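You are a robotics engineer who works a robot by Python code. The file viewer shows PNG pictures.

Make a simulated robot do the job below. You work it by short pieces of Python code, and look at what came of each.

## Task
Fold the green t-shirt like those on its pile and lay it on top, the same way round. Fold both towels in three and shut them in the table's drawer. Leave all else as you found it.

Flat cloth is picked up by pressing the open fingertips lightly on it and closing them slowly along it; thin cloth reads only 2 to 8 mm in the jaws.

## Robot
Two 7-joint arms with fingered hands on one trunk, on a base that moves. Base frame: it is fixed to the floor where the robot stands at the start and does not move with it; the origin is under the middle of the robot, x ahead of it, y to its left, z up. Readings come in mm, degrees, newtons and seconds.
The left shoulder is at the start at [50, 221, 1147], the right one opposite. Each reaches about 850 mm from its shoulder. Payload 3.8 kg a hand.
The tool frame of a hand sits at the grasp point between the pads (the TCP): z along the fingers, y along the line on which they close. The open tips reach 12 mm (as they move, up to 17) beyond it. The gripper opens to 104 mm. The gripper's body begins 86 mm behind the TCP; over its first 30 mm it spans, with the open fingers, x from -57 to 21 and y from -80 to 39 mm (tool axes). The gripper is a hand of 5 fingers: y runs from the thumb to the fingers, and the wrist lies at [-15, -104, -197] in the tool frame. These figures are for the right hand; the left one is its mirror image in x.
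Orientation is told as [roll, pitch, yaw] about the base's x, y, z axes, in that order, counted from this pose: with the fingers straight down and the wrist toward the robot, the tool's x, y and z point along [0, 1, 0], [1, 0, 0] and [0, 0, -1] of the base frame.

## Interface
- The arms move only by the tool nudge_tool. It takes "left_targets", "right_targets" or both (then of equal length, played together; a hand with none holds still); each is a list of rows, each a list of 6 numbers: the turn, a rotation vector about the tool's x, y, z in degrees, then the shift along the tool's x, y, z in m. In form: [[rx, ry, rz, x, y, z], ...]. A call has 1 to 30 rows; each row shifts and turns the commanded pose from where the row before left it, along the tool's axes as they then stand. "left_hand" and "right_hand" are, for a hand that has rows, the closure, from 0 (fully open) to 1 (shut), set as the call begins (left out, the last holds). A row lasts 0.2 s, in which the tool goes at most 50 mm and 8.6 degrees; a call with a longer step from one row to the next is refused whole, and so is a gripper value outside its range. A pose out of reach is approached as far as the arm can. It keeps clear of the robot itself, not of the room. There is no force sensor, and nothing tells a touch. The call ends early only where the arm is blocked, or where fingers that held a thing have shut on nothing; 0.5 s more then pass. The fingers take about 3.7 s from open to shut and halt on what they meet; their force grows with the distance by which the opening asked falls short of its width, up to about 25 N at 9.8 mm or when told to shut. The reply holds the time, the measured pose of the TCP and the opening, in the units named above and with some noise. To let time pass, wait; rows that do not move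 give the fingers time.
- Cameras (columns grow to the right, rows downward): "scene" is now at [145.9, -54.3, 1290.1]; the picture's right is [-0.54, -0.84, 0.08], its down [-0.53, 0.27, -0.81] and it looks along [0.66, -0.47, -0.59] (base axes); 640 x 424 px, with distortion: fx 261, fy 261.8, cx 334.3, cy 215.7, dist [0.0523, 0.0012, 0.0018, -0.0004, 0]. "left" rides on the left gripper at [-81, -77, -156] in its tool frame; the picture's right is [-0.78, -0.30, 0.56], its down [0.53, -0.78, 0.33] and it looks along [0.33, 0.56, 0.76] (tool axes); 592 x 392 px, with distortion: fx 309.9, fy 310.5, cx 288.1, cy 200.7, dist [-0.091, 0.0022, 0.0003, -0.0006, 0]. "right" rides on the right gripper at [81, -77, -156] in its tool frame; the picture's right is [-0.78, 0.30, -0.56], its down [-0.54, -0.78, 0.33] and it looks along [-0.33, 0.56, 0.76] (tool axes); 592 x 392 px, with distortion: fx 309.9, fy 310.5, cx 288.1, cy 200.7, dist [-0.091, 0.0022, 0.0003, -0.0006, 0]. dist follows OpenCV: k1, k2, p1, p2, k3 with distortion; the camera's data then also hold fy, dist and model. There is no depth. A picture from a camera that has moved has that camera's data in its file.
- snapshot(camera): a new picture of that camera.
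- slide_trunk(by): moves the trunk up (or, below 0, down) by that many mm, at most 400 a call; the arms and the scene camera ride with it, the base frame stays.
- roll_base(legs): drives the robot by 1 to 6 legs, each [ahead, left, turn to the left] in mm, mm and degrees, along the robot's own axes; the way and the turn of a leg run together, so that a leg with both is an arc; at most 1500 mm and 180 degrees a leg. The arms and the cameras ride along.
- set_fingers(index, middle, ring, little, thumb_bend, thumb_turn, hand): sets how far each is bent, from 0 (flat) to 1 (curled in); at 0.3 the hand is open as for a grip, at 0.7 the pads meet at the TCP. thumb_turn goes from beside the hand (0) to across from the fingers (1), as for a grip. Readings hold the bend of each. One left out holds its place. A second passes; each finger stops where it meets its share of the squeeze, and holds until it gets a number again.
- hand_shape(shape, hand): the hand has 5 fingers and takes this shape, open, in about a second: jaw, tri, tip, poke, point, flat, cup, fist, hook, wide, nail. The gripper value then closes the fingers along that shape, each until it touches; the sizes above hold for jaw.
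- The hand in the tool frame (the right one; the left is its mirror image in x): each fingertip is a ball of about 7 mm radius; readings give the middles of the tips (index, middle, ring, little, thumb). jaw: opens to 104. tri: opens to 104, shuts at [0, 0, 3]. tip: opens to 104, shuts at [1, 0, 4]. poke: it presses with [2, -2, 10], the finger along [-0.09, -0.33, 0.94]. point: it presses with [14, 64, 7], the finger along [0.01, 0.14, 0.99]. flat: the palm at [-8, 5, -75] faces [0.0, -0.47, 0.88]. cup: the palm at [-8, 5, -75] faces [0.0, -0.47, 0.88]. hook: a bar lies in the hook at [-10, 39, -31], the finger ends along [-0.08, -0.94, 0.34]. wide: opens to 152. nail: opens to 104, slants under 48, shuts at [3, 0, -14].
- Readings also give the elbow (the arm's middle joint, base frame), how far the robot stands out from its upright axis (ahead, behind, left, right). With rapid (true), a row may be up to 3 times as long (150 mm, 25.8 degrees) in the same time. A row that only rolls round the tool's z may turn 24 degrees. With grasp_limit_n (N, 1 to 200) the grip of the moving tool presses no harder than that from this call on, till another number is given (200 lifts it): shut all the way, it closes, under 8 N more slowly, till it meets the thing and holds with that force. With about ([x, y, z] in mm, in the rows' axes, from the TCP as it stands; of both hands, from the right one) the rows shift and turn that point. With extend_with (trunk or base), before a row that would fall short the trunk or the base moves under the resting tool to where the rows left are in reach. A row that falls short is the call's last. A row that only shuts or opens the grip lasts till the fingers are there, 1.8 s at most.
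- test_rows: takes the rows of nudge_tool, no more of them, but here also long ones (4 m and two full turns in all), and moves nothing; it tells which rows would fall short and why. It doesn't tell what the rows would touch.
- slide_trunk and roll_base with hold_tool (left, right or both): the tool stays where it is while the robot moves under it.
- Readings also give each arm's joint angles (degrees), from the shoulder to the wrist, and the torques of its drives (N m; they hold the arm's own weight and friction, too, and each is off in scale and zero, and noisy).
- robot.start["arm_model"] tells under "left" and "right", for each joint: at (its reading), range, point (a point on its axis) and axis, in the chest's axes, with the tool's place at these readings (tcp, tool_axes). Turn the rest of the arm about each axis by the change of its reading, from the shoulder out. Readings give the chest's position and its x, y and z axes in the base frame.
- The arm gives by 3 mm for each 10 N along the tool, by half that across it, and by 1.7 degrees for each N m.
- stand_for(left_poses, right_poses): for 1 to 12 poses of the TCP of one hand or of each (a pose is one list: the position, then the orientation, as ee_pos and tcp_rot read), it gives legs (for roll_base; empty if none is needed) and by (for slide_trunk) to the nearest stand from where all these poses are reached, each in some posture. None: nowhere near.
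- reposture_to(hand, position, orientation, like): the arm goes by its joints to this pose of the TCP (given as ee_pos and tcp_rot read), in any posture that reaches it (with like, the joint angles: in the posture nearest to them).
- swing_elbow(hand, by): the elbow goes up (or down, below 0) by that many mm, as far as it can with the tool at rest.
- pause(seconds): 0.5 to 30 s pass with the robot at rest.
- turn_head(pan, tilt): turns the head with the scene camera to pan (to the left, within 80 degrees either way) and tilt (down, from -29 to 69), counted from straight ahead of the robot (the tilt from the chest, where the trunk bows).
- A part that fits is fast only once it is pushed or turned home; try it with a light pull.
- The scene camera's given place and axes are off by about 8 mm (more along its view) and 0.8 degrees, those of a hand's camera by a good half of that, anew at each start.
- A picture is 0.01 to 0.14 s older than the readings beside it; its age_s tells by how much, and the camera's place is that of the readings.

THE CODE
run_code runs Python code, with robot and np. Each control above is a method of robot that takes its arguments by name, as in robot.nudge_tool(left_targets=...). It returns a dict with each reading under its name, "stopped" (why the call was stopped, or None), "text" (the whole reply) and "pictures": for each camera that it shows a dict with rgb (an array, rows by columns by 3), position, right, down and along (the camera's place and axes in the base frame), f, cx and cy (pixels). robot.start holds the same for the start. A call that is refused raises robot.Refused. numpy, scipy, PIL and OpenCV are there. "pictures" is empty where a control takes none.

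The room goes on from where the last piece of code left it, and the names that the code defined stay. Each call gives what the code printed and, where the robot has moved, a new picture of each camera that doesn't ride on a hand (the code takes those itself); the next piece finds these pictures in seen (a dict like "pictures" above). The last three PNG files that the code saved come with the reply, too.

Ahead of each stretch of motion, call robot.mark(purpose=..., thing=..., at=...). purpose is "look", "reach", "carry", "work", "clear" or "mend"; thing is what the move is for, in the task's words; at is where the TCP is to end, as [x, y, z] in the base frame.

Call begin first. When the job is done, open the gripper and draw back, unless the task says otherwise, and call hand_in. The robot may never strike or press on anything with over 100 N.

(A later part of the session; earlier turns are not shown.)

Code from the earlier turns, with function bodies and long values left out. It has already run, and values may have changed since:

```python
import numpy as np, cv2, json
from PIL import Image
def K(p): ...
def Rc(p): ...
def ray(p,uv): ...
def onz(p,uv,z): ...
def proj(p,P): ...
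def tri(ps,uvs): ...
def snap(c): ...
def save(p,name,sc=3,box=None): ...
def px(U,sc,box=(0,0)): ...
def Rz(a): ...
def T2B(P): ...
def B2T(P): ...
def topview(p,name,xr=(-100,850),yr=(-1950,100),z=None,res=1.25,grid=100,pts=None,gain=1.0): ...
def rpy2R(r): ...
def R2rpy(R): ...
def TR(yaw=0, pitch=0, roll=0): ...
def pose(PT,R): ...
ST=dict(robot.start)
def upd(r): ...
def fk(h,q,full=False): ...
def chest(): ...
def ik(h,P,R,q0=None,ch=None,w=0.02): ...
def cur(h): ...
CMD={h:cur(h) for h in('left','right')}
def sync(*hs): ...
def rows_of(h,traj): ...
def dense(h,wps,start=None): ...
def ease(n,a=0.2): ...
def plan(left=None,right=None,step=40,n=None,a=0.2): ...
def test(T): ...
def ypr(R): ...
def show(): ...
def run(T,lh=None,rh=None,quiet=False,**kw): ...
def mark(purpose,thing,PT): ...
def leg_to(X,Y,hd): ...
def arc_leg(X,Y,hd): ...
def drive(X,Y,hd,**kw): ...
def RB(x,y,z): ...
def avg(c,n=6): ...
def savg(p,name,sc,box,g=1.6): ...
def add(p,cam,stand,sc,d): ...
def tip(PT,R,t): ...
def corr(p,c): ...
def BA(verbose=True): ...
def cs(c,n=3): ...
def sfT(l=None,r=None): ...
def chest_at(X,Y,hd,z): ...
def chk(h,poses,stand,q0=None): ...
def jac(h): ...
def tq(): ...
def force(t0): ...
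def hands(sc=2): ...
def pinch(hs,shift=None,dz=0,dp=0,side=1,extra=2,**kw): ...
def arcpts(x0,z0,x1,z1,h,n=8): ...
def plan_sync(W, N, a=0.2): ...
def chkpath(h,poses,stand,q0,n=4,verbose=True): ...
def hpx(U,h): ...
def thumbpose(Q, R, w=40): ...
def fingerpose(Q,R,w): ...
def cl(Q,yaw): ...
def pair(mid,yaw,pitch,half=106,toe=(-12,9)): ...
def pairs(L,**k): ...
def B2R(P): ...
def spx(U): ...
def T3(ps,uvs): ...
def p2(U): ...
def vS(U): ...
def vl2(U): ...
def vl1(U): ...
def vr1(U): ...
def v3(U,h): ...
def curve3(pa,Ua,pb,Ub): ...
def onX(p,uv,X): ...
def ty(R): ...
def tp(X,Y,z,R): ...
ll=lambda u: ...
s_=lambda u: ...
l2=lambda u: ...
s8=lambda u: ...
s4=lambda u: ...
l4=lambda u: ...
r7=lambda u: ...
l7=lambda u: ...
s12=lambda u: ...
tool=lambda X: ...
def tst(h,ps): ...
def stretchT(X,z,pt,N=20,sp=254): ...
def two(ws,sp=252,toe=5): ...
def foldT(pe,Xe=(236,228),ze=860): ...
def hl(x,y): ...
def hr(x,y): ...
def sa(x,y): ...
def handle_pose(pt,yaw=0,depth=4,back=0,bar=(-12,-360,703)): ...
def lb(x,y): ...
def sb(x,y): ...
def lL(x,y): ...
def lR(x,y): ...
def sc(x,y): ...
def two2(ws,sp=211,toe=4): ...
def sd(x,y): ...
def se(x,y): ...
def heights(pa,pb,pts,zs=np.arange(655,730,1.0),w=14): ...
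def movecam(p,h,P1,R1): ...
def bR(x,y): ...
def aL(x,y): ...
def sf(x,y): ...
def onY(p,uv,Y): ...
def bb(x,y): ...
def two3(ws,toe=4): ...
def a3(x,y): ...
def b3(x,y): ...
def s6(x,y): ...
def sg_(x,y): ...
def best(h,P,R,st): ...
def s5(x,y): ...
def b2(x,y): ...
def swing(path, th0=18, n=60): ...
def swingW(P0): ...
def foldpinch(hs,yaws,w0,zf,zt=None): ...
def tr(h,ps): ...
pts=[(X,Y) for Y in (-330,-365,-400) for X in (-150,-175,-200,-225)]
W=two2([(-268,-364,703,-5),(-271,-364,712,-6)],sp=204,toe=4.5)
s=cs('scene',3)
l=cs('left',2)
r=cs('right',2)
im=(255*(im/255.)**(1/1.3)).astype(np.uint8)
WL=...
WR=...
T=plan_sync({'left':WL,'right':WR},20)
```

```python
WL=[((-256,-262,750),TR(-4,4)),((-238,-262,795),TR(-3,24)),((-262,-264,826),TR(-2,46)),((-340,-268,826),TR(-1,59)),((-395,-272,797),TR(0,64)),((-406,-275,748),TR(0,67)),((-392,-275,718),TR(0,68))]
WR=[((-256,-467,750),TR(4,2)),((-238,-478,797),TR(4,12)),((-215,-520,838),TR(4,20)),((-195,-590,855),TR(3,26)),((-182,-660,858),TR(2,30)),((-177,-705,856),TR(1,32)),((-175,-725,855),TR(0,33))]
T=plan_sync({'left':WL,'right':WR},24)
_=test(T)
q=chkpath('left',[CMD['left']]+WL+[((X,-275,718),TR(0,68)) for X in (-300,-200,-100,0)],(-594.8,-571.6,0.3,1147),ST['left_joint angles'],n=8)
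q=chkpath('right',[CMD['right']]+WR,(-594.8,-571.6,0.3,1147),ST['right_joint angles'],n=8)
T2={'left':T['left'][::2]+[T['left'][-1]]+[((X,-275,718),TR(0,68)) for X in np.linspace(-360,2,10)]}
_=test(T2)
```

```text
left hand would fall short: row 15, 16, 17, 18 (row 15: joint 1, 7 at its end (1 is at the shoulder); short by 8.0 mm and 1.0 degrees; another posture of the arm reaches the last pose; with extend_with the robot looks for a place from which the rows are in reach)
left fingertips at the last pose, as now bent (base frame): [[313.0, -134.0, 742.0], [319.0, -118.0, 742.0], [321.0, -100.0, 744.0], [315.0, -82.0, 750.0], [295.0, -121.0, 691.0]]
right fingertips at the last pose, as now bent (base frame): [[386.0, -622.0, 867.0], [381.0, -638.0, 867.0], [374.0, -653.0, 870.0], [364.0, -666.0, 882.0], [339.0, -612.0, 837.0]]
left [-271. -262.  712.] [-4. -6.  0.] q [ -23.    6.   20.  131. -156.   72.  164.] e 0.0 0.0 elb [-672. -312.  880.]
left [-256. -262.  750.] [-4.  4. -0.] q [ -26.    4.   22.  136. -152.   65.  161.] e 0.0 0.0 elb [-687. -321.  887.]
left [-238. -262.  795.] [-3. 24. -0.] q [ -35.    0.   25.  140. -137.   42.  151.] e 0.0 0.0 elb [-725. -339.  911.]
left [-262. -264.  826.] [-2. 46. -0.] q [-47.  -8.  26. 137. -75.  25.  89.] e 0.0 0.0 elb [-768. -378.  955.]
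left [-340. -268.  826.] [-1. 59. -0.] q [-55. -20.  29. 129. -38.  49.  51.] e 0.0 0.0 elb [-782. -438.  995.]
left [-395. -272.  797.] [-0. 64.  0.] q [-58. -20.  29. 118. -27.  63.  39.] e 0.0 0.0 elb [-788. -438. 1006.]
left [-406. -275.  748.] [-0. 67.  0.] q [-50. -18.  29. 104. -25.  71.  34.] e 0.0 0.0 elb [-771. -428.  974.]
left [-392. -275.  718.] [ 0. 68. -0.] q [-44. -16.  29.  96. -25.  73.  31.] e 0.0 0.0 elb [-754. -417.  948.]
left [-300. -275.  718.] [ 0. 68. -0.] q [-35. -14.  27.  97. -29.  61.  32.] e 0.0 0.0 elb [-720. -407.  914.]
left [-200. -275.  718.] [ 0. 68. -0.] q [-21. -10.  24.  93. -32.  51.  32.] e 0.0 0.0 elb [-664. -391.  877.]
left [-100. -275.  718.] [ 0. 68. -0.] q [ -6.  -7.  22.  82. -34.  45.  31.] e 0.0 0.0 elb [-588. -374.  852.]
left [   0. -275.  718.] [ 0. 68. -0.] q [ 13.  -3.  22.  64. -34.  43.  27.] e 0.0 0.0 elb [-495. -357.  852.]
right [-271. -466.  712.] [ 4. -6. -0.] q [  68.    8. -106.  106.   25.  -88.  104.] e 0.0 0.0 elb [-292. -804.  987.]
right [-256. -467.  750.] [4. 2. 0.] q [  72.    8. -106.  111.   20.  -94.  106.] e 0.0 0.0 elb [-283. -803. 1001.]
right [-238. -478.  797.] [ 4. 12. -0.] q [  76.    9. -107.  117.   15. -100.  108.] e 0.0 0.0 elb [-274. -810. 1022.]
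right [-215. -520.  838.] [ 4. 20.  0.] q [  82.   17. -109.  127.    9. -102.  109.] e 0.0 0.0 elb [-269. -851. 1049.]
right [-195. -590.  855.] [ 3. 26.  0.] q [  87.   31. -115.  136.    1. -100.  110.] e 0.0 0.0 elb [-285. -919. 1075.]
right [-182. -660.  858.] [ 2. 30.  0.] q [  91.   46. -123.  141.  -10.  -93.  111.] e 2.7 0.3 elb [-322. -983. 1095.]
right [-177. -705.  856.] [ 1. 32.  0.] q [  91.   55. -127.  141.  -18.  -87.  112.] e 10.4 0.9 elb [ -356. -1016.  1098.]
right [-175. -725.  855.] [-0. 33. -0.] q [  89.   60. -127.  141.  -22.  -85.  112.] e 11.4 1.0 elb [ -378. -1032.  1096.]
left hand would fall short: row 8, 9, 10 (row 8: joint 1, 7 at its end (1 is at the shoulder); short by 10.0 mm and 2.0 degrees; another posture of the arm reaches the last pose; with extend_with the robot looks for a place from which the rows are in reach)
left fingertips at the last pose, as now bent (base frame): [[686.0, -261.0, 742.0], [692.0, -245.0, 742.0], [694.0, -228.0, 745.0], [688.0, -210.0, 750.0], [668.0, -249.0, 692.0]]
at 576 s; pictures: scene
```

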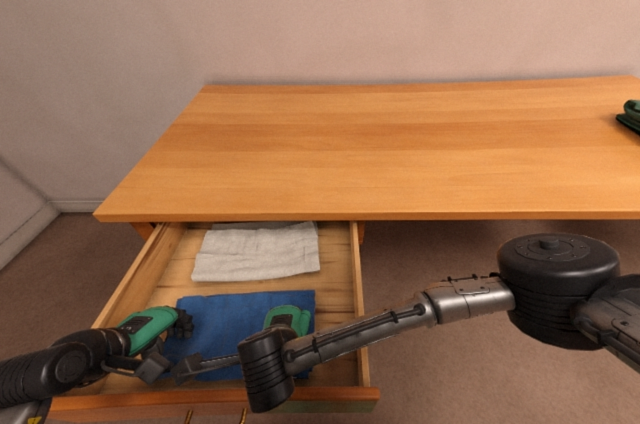

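```python
def mkL(yw,Y,zc=818,pt=62):
    return [((-256,-262,750),TR(-4,4)),((-238,-262,793),TR(-4+yw*0.2,24)),((-262,-262+(Y+262)*.3,zc),TR(-3+yw*0.6,46)),((-335,-262+(Y+262)*.7,zc),TR(yw,pt-4)),((-388,Y,zc-26),TR(yw,pt)),((-400,Y,748),TR(yw,pt+2)),((-390,Y,720),TR(yw,pt+3))]
for yw,Y in ((0,-275),(-12,-275),(-25,-280),(12,-270),(0,-240),(-12,-290)):
    WL=mkL(yw,Y)
    T=plan_sync({'left':WL},22)
    T['left']+=[((X,Y,720),WL[-1][1]) for X in np.linspace(-340,2,8)]
    r_=robot.test_rows(left_targets=rows_of('left',T['left'])); print(yw,Y,r_['text'].split('\n')[0][:170])
```

```text
0 -275 left hand would fall short: row 15, 16, 17 (row 15: joint 1, 7 at its end (1 is at the shoulder); short by 18.0 mm and 2.0 degrees; another posture of the arm reaches the
-12 -275 every row is in reach
-25 -280 every row is in reach
12 -270 left hand would fall short: row 16, 17 (row 16: joint 1, 7 at its end (1 is at the shoulder); short by 15.0 mm and 1.0 degrees; another posture of the arm reaches the las
0 -240 left hand would fall short: row 15, 16, 17 (row 15: joint 1, 7 at its end (1 is at the shoulder); short by 27.0 mm and 4.0 degrees; another posture of the arm reaches the
-12 -290 every row is in reach
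at 576 s; pictures: scene
```

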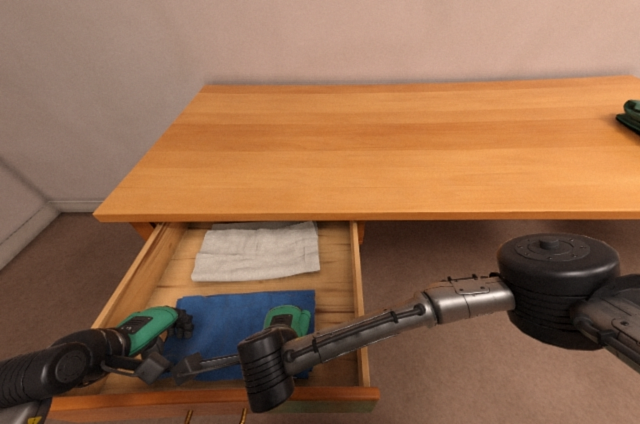

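```python
WL=[((-256,-262,750),TR(-4,4)),((-238,-262,793),TR(-7,24)),((-262,-266,820),TR(-12,46)),((-335,-272,820),TR(-15,58)),((-388,-277,794),TR(-15,62)),((-401,-277,750),TR(-12,65)),((-392,-277,716),TR(-7,68))]
WR=[((-256,-467,750),TR(4,2)),((-238,-478,797),TR(4,12)),((-215,-520,838),TR(4,20)),((-195,-590,855),TR(3,26)),((-180,-650,858),TR(2,29)),((-173,-690,856),TR(1,31)),((-170,-705,855),TR(0,32))]
T=plan_sync({'left':WL,'right':WR},24)
r_=robot.test_rows(left_targets=rows_of('left',T['left']),right_targets=rows_of('right',T['right'])); print(r_['text'].split('\n')[0])
if 'every row' in r_['text']:
    mark('reach',"table's drawer",(-392,-277,716))
    r=run(T,lh=1,rh=0)
    s=cs('scene',3); savg(s,'s.png',2,(0,0,640,424),1.3)
    l=cs('left',2); r=cs('right',2)
    im=np.hstack([l['rgb'],r['rgb']]); im=(255*(im/255.)**(1/1.3)).astype(np.uint8)
    Image.fromarray(im).resize((1776,588),Image.LANCZOS).save('lr.png')
```

```text
every row is in reach
left T [-392.4 -278.   716.7] ypr [-7.7 67.9  0.6] err [-0.4 -1.   0.7] w 0.0 q [-50.   2.  16.  94. -10.  71.  22.] elb [-776. -329.  964.]
right T [-170.5 -706.2  856.1] ypr [ 0.3 31.7 -0. ] err [-0.5 -1.2  1.1] w 97.3 q [  90.   58. -125.  143.  -17.  -85.  110.] elb [ -372. -1024.  1101.]
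t 580.8 base T [-594.8 -571.6] 0.3 chest [-581.7 -567.1 1147.3] bow 8.4 [-220.0, 237.0] None
at 581 s; pictures: scene, s.png, lr.png
```

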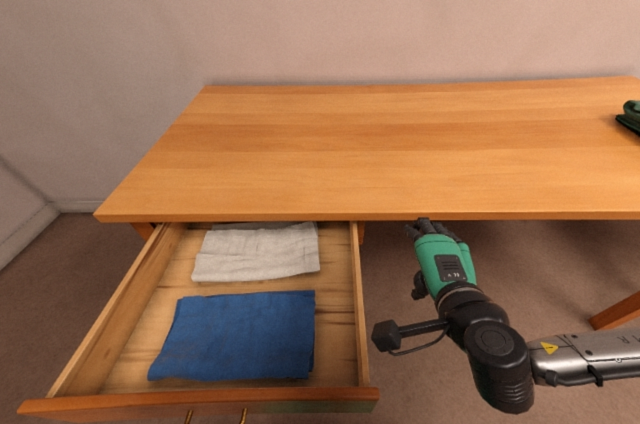

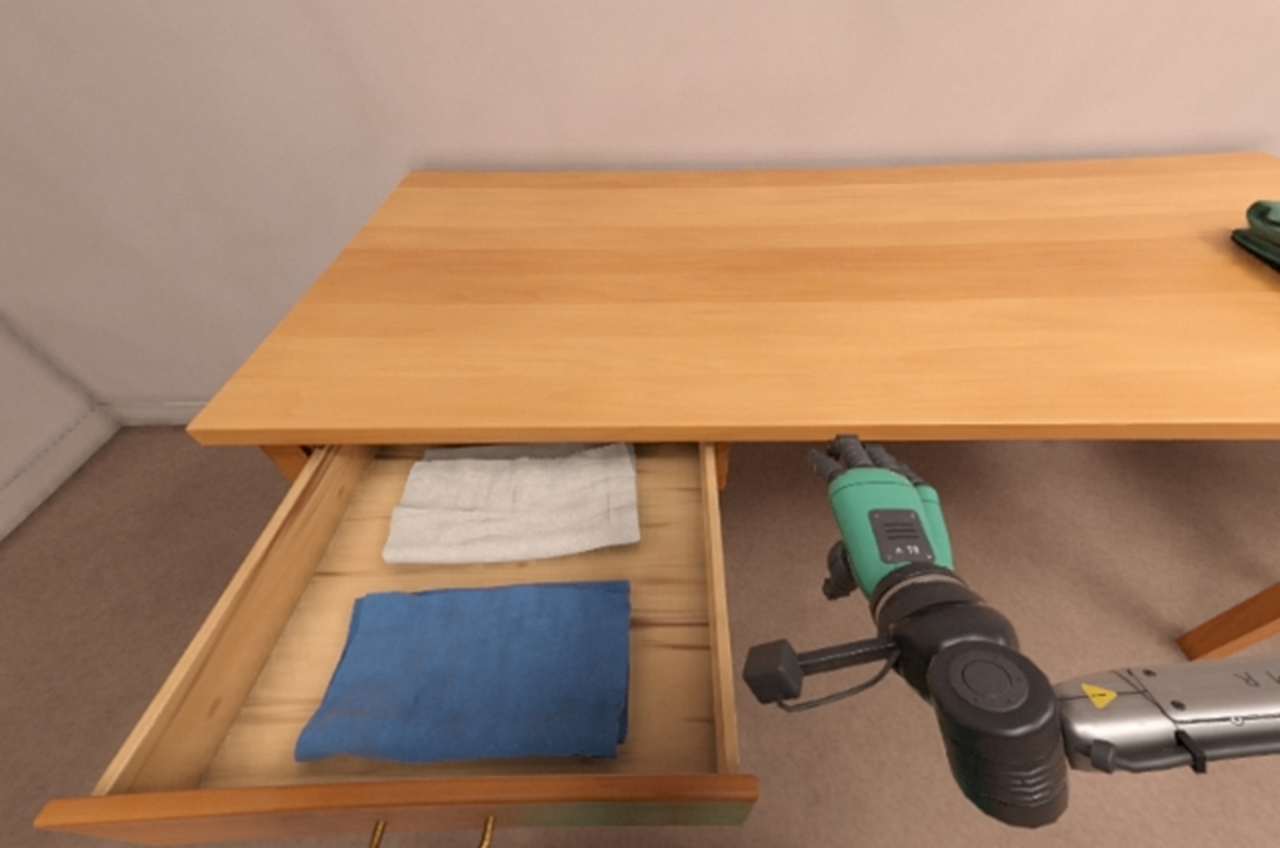

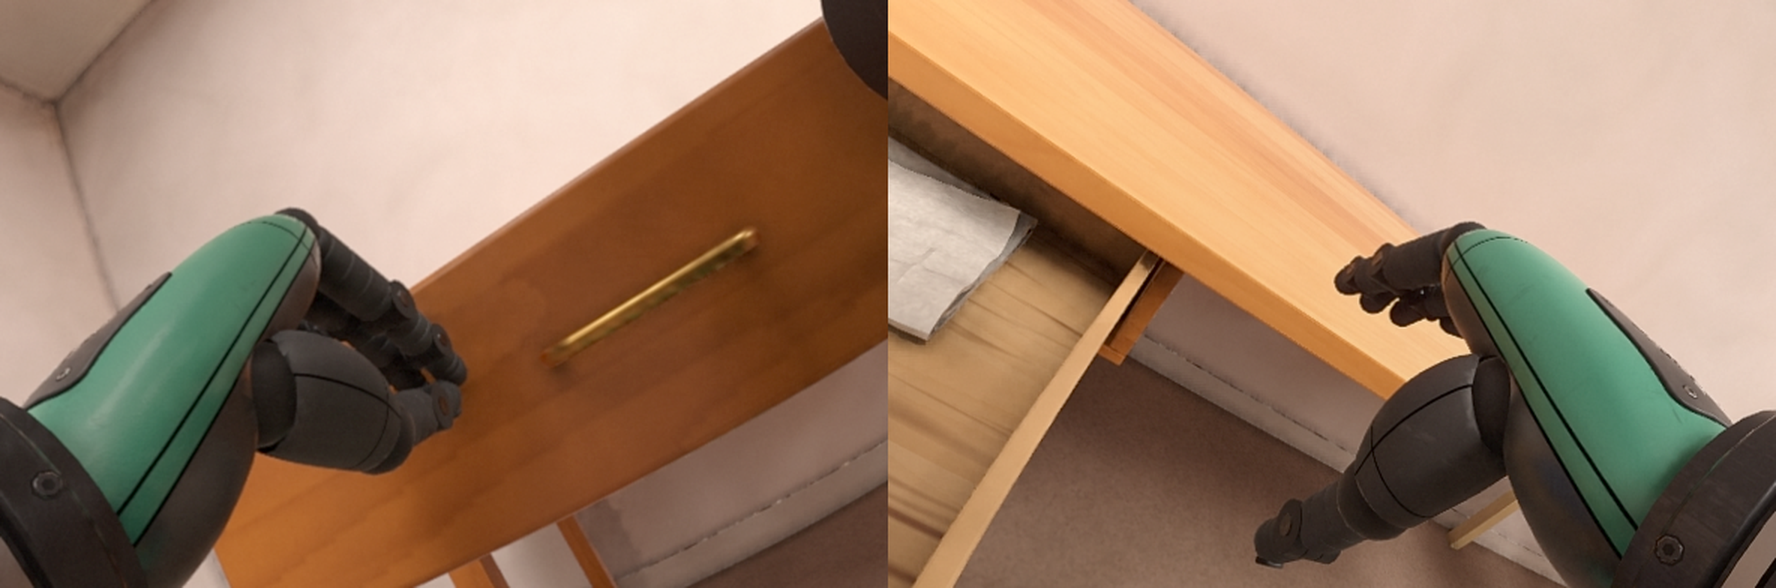

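```python
print(B2T(onz(s,[np.array(u)/2 for u in [(355,598),(629,580),(626,742),(616,756),(450,757),(296,758)]],672.)).round(0))
print(B2T(onz(s,[np.array(u)/2 for u in [(384,558),(640,541),(626,444),(425,452)]],675.)).round(0))
s=cs('scene',6); savg(s,'s.png',7,(130,210,340,395),1.5)
W={'left':[((-370,-277,715),TR(-5,68)),((-250,-277,714),TR(-1,69)),((-120,-277,712),TR(0,70)),((-25,-277,712),TR(0,70)),((8,-277,712),TR(0,70))]}
T=plan_sync(W,20); _=test(T)
```

```text
[[-151. -197.  672.]
 [-134. -516.  672.]
 [-303. -522.  672.]
 [-314. -513.  672.]
 [-312. -354.  672.]
 [-308. -210.  672.]]
[[-102. -212.  675.]
 [ -83. -527.  675.]
 [  83. -500.  675.]
 [  70. -207.  675.]]
every row is in reach
left fingertips at the last pose, as now bent (base frame): [[683.0, -262.0, 714.0], [687.0, -246.0, 713.0], [691.0, -229.0, 714.0], [685.0, -211.0, 722.0], [681.0, -254.0, 705.0]]
at 584 s; pictures: scene, s.png
```

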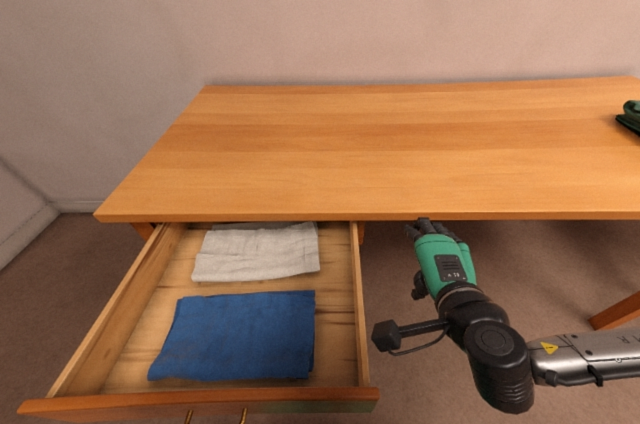

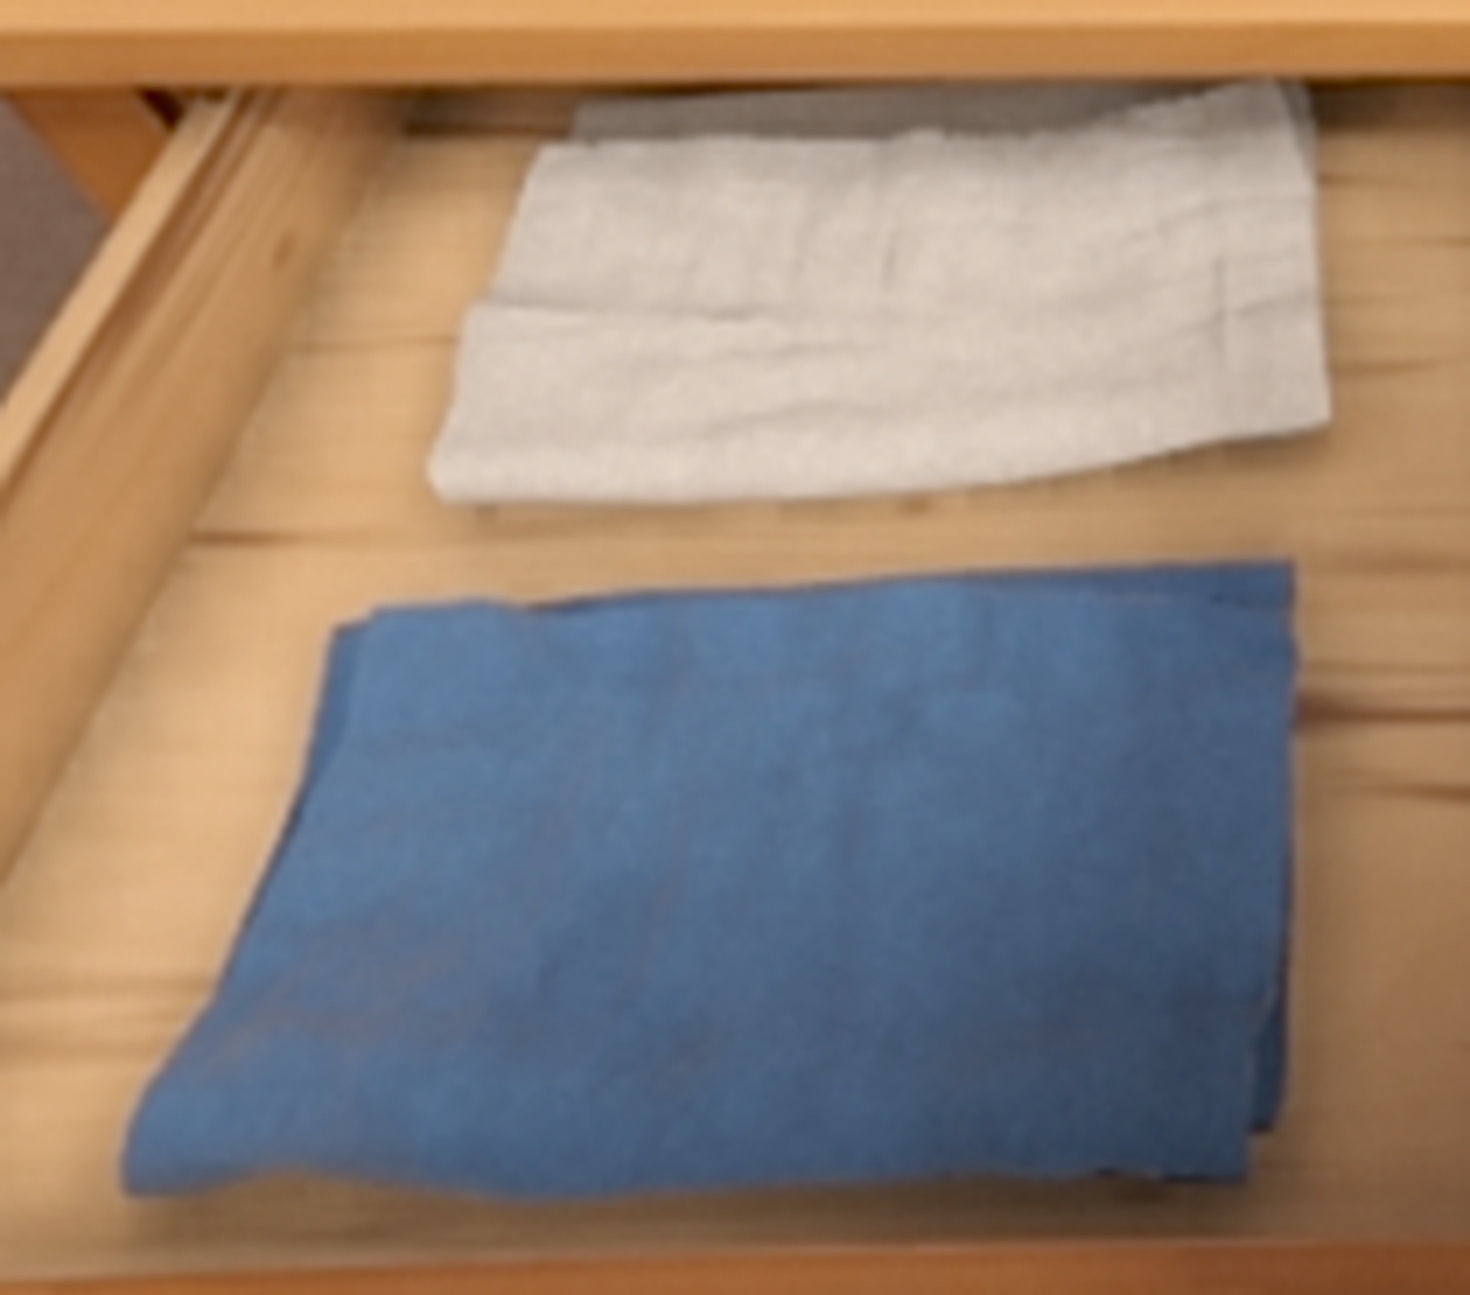

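```python
r=cs('right',6); savg(r,'r.png',8,(0,60,160,250),1.5)
print(B2T(onz(s,[np.array(u)/7+[130,210] for u in [(540,150),(578,108),(880,138),(880,88),(1270,82),(470,305),(432,470),(880,490),(1330,425)]],678.)).round(0))
```

```text
[[  47. -200.  678.]
 [  70. -208.  678.]
 [  52. -336.  678.]
 [  79. -331.  678.]
 [  81. -496.  678.]
 [ -29. -199.  678.]
 [ -99. -212.  678.]
 [-109. -370.  678.]
 [ -85. -527.  678.]]
at 586 s; pictures: r.png
```

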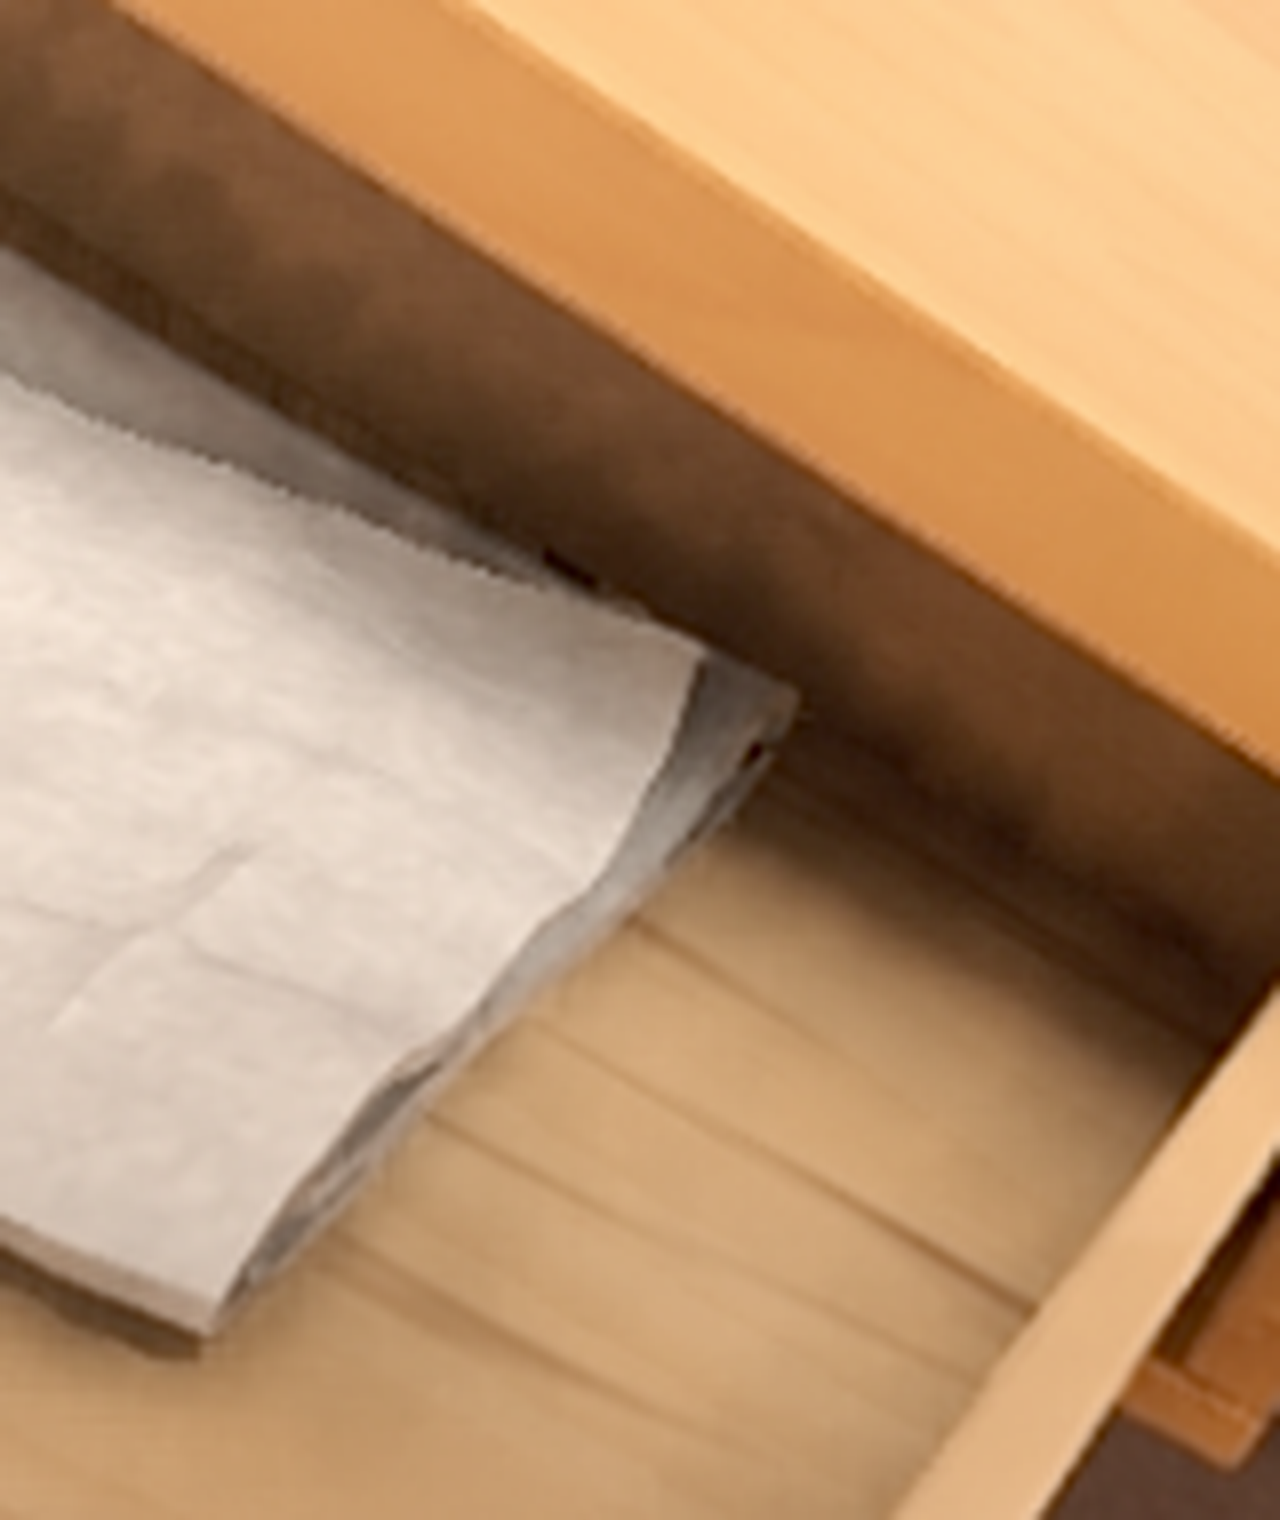

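```python
mark('work',"table's drawer",(-2,-277,712))
W={'left':[((-370,-277,715),TR(-5,68)),((-250,-277,714),TR(-1,69)),((-120,-277,712),TR(0,70)),((-14,-277,712),TR(0,70))]}
T=plan_sync(W,22,0.25)
tq0=np.array(ST['left_joint torques']) if 'left_joint torques' in ST else None
r=run(T)
print([k for k in ST if 'torq' in k])
s=cs('scene',3); savg(s,'s.png',2,(0,0,640,424),1.3)
l=cs('left',3); savg(l,'l.png',2,(0,0,592,392),1.5)
```

```text
left T [ -22.3 -278.1  714.9] ypr [-0.2 70.1 -0.1] err [-8.3 -1.1  2.9] w 1.1 q [ 7. 12. -2. 65.  8. 44.  5.] elb [-522. -286.  855.]
right T [-172.6 -706.6  857. ] ypr [ 0.3 31.9  0. ] err [-2.6 -1.6  2. ] w 97.3 q [  90.   58. -125.  143.  -17.  -85.  110.] elb [ -372. -1024.  1100.]
t 591.0 base T [-594.9 -571.6] 0.3 chest [-584.5 -567.7 1147. ] bow 8.3 [-220.0, 237.0] None
['left_joint torques', 'right_joint torques']
at 592 s; pictures: scene, s.png, l.png
```

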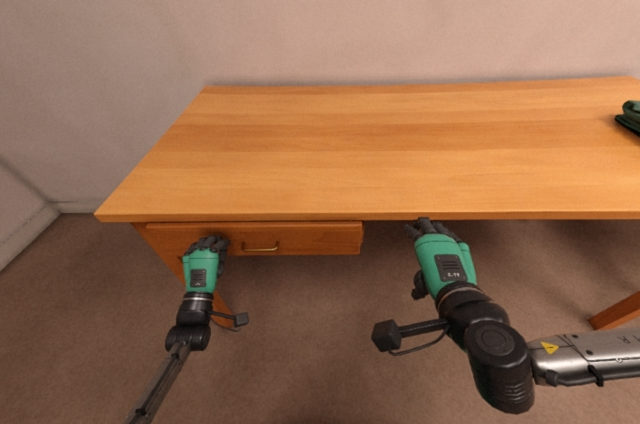

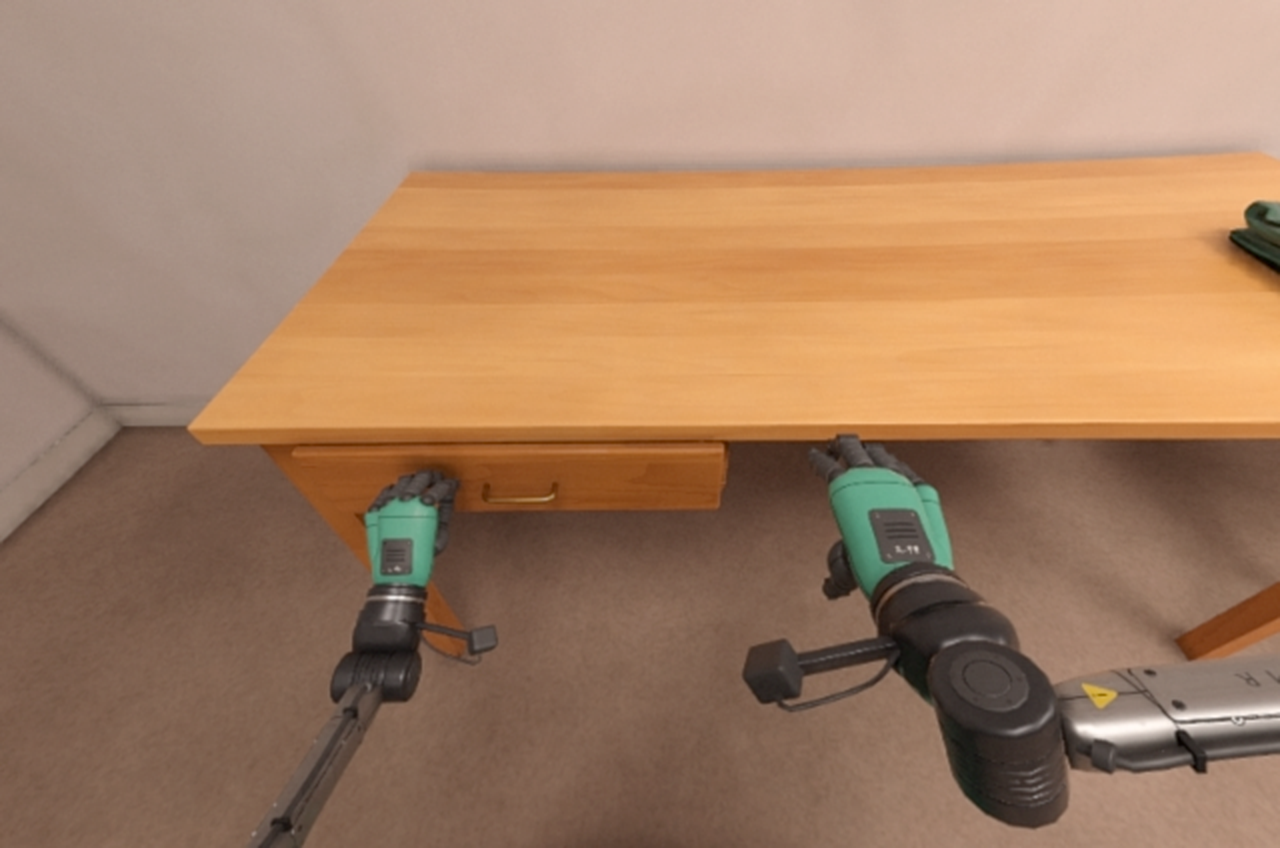

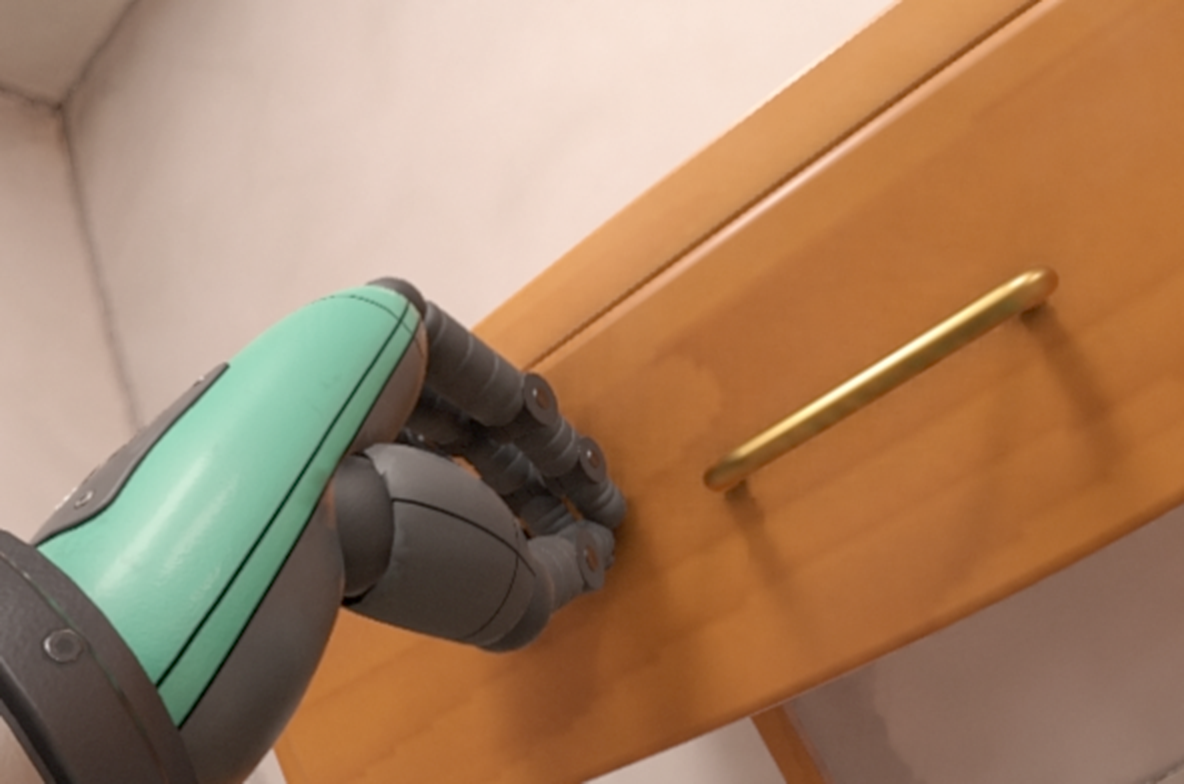

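```python
print(B2T(onz(s,[np.array(u)/2 for u in [(296,453),(500,451),(724,449)]],765.)).round(0), onX(s,[np.array([520,499])/2],-35), ST['left_joint torques'])
T=plan_sync({'left':[((10,-277,712),TR(0,70))]},6,0.2)
r=run(T); print(ST['left_joint torques'])
s=cs('scene',3); savg(s,'s.png',5,(110,190,400,300),1.3)
l=cs('left',3); savg(l,'l.png',2,(0,0,592,392),1.5)
```

```text
[[  -9. -108.  765.]
 [  -9. -354.  765.]
 [  -8. -634.  765.]] [ -35.  -369.9  700. ] [12.8, 2.37, -0.16, 6.98, 0.02, -0.82, -0.33]
left T [   2.4 -278.1  714.3] ypr [-0.2 70.1 -0.1] err [-7.6 -1.1  2.3] w 1.5 q [12. 12. -3. 59.  7. 44.  6.] elb [-495. -288.  858.]
right T [-172.6 -706.7  857. ] ypr [ 0.3 31.9  0. ] err [-2.6 -1.7  2. ] w 97.3 q [  90.   58. -125.  143.  -17.  -85.  110.] elb [ -372. -1024.  1100.]
t 595.0 base T [-594.9 -571.6] 0.3 chest [-584.4 -567.6 1147. ] bow 8.3 [-220.0, 237.0] None
[15.37, 1.69, -0.52, 7.2, -0.07, -0.47, -0.29]
at 595 s; pictures: scene, s.png, l.png
```

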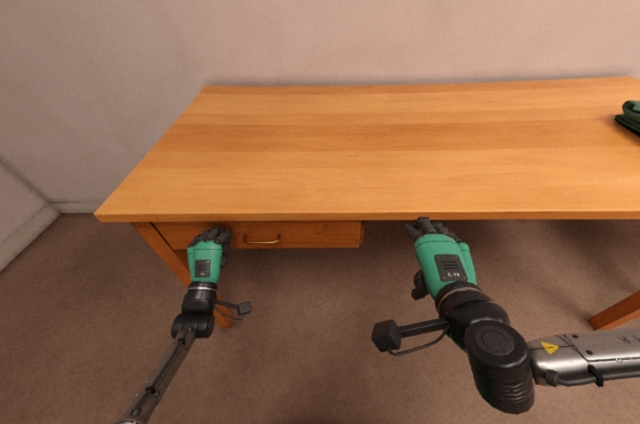

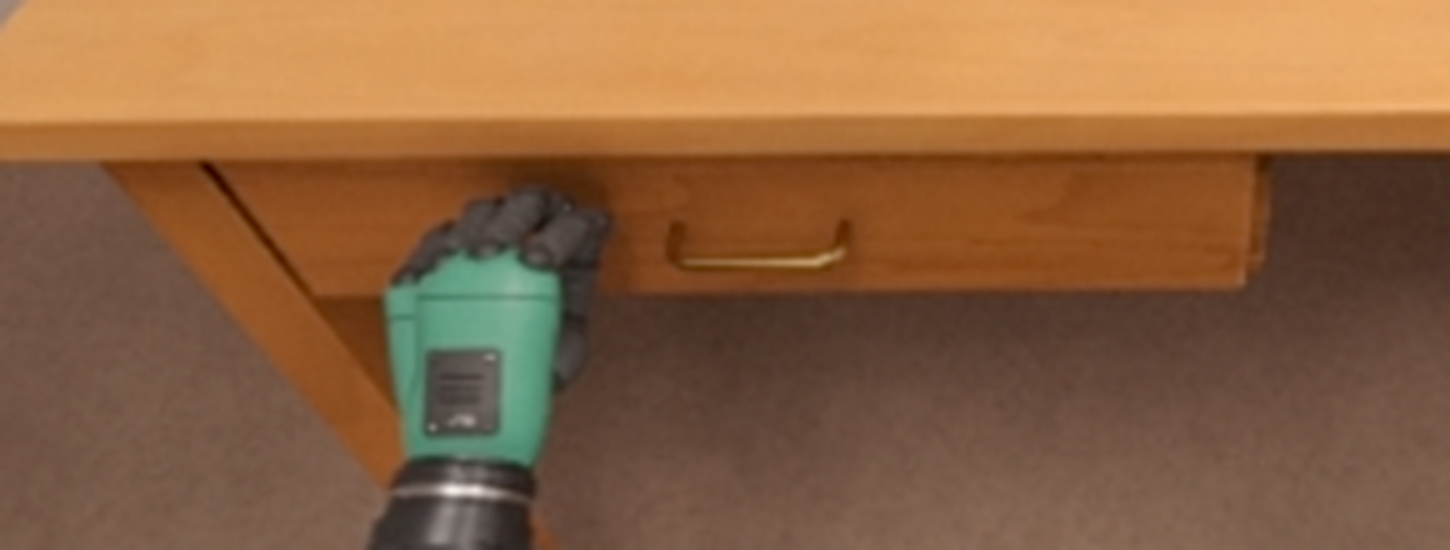

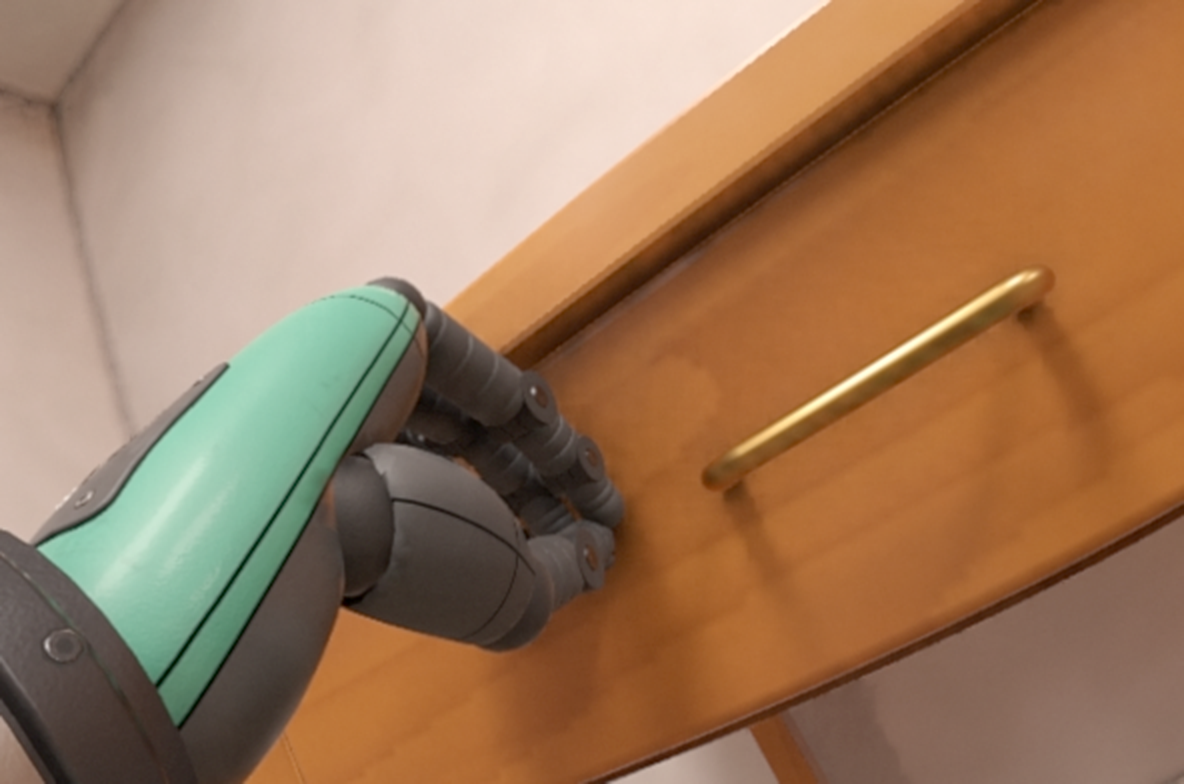

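```python
mark('work',"table's drawer",(6,-277,712))
T=plan_sync({'left':[((16,-277,712),TR(0,70))]},3,0)
r=run(T); print(ST['left_joint torques'])
s2=cs('scene',3); savg(s2,'s.png',5,(110,190,400,300),1.3)
l2=cs('left',3); savg(l2,'l.png',2,(0,0,592,392),1.5)
```

```text
left T [   4.4 -278.4  715. ] ypr [-0.1 70.1 -0.2] err [-11.6  -1.4   3. ] w 2.3 q [13. 12. -3. 58.  7. 44.  6.] elb [-492. -289.  858.]
right T [-173.7 -706.5  857.4] ypr [ 0.3 31.9  0. ] err [-3.7 -1.5  2.4] w 97.3 q [  90.   58. -125.  143.  -17.  -85.  110.] elb [ -372. -1024.  1100.]
t 596.4 base T [-595.1 -571.7] 0.3 chest [-585.6 -567.8 1146.9] bow 8.2 [-220.0, 237.0] None
[18.68, 2.77, 0.45, 7.44, 0.25, -1.2, -0.34]
at 597 s; pictures: scene, s.png, l.png
```

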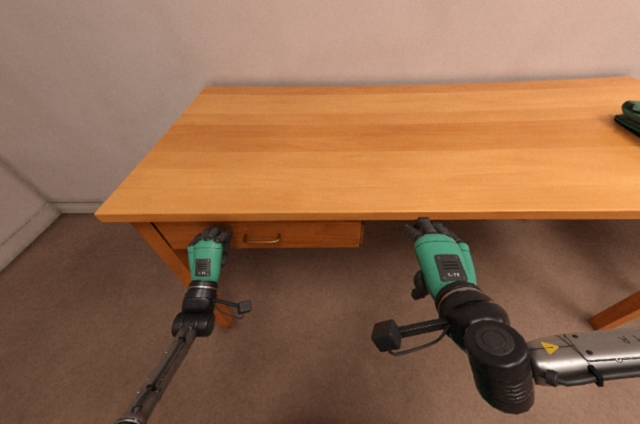

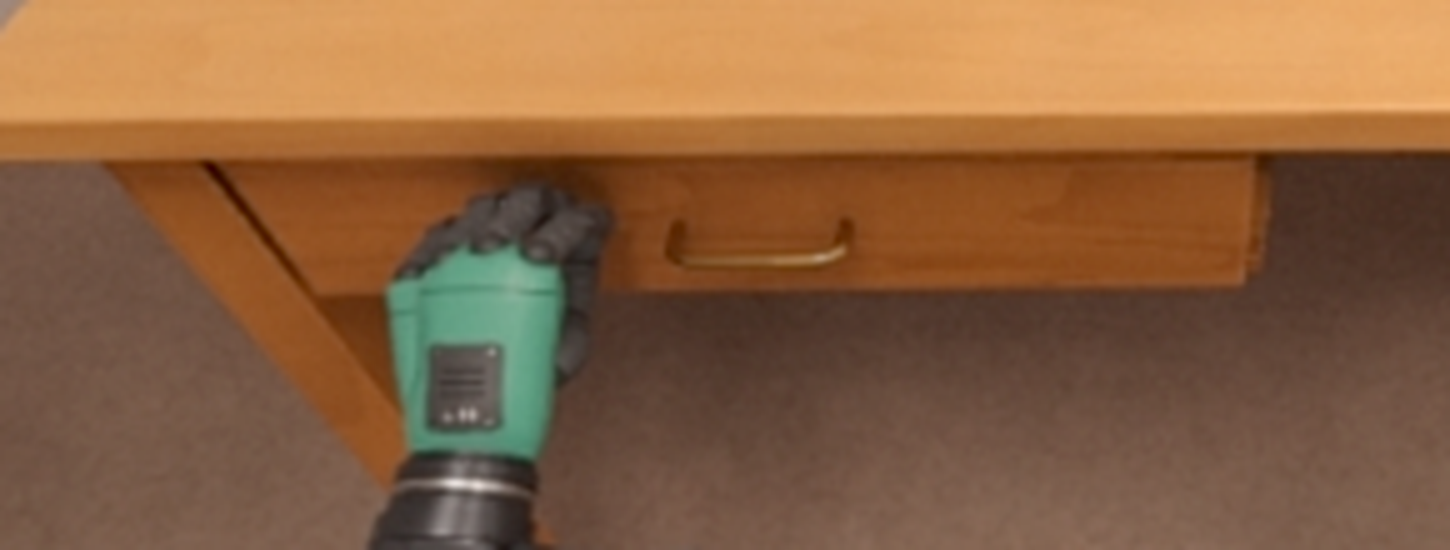

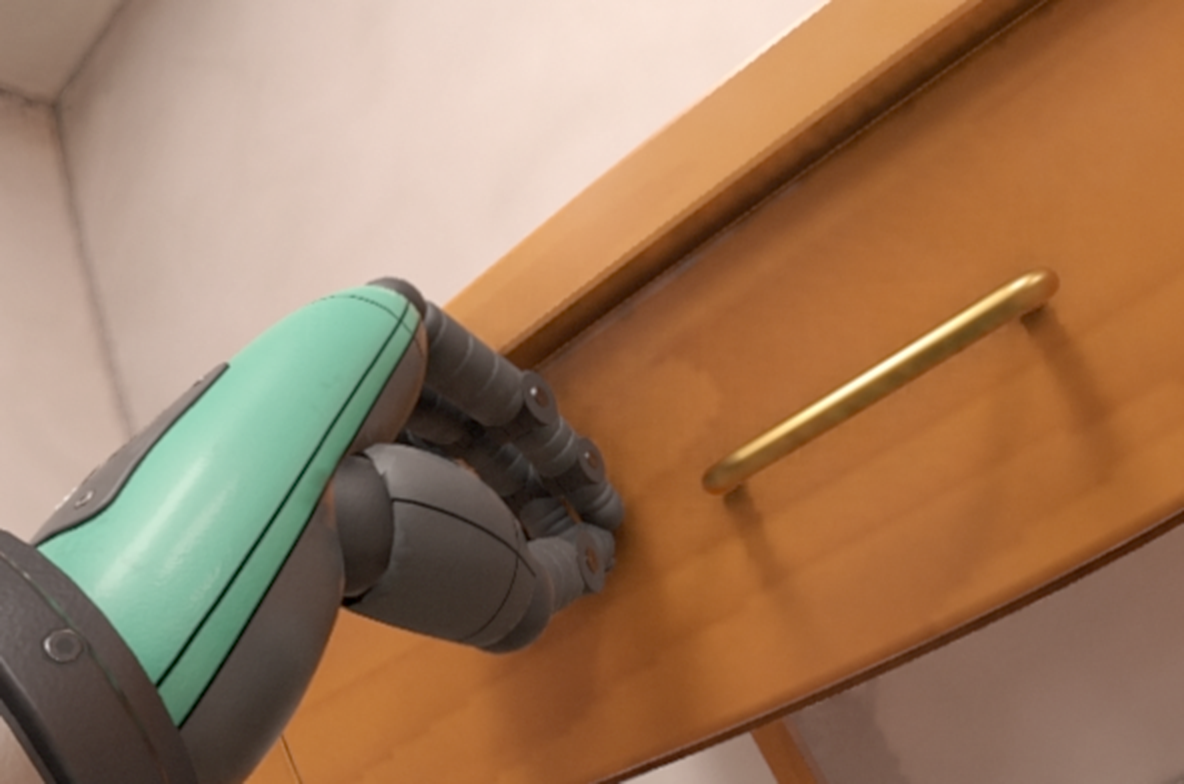

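```python
W={'left':[((-60,-277,713),TR(0,70)),((-150,-280,728),TR(-2,66)),((-220,-285,755),TR(-5,60))]}
T=plan_sync(W,9,0.2)
r_=robot.test_rows(left_targets=rows_of('left',T['left'])); print(r_['text'].split('\n')[0])
mark('clear',"table's drawer",(-220,-285,755))
r=run(T,lh=0)
s=cs('scene',4); savg(s,'s.png',2,(0,0,640,424),1.3)
l=cs('left',3); savg(l,'l.png',2,(0,0,592,392),1.5)
r=cs('right',3); savg(r,'r.png',2,(0,0,592,392),1.5)
```

```text
every row is in reach
left T [-220.4 -285.5  755.5] ypr [-4.8 60.  -0.2] err [-0.4 -0.5  0.5] w 96.9 q [-38.  17.   6. 111.  10.  33.   7.] elb [-726. -256.  930.]
right T [-170.8 -706.2  855.9] ypr [ 0.3 31.7 -0.1] err [-0.8 -1.2  0.9] w 97.3 q [  90.   58. -125.  143.  -17.  -85.  110.] elb [ -372. -1024.  1100.]
t 601.2 base T [-594.8 -571.6] 0.3 chest [-581.4 -567.1 1146.8] bow 8.5 [-220.0, 237.0] None
at 602 s; pictures: scene, s.png, l.png, r.png
```

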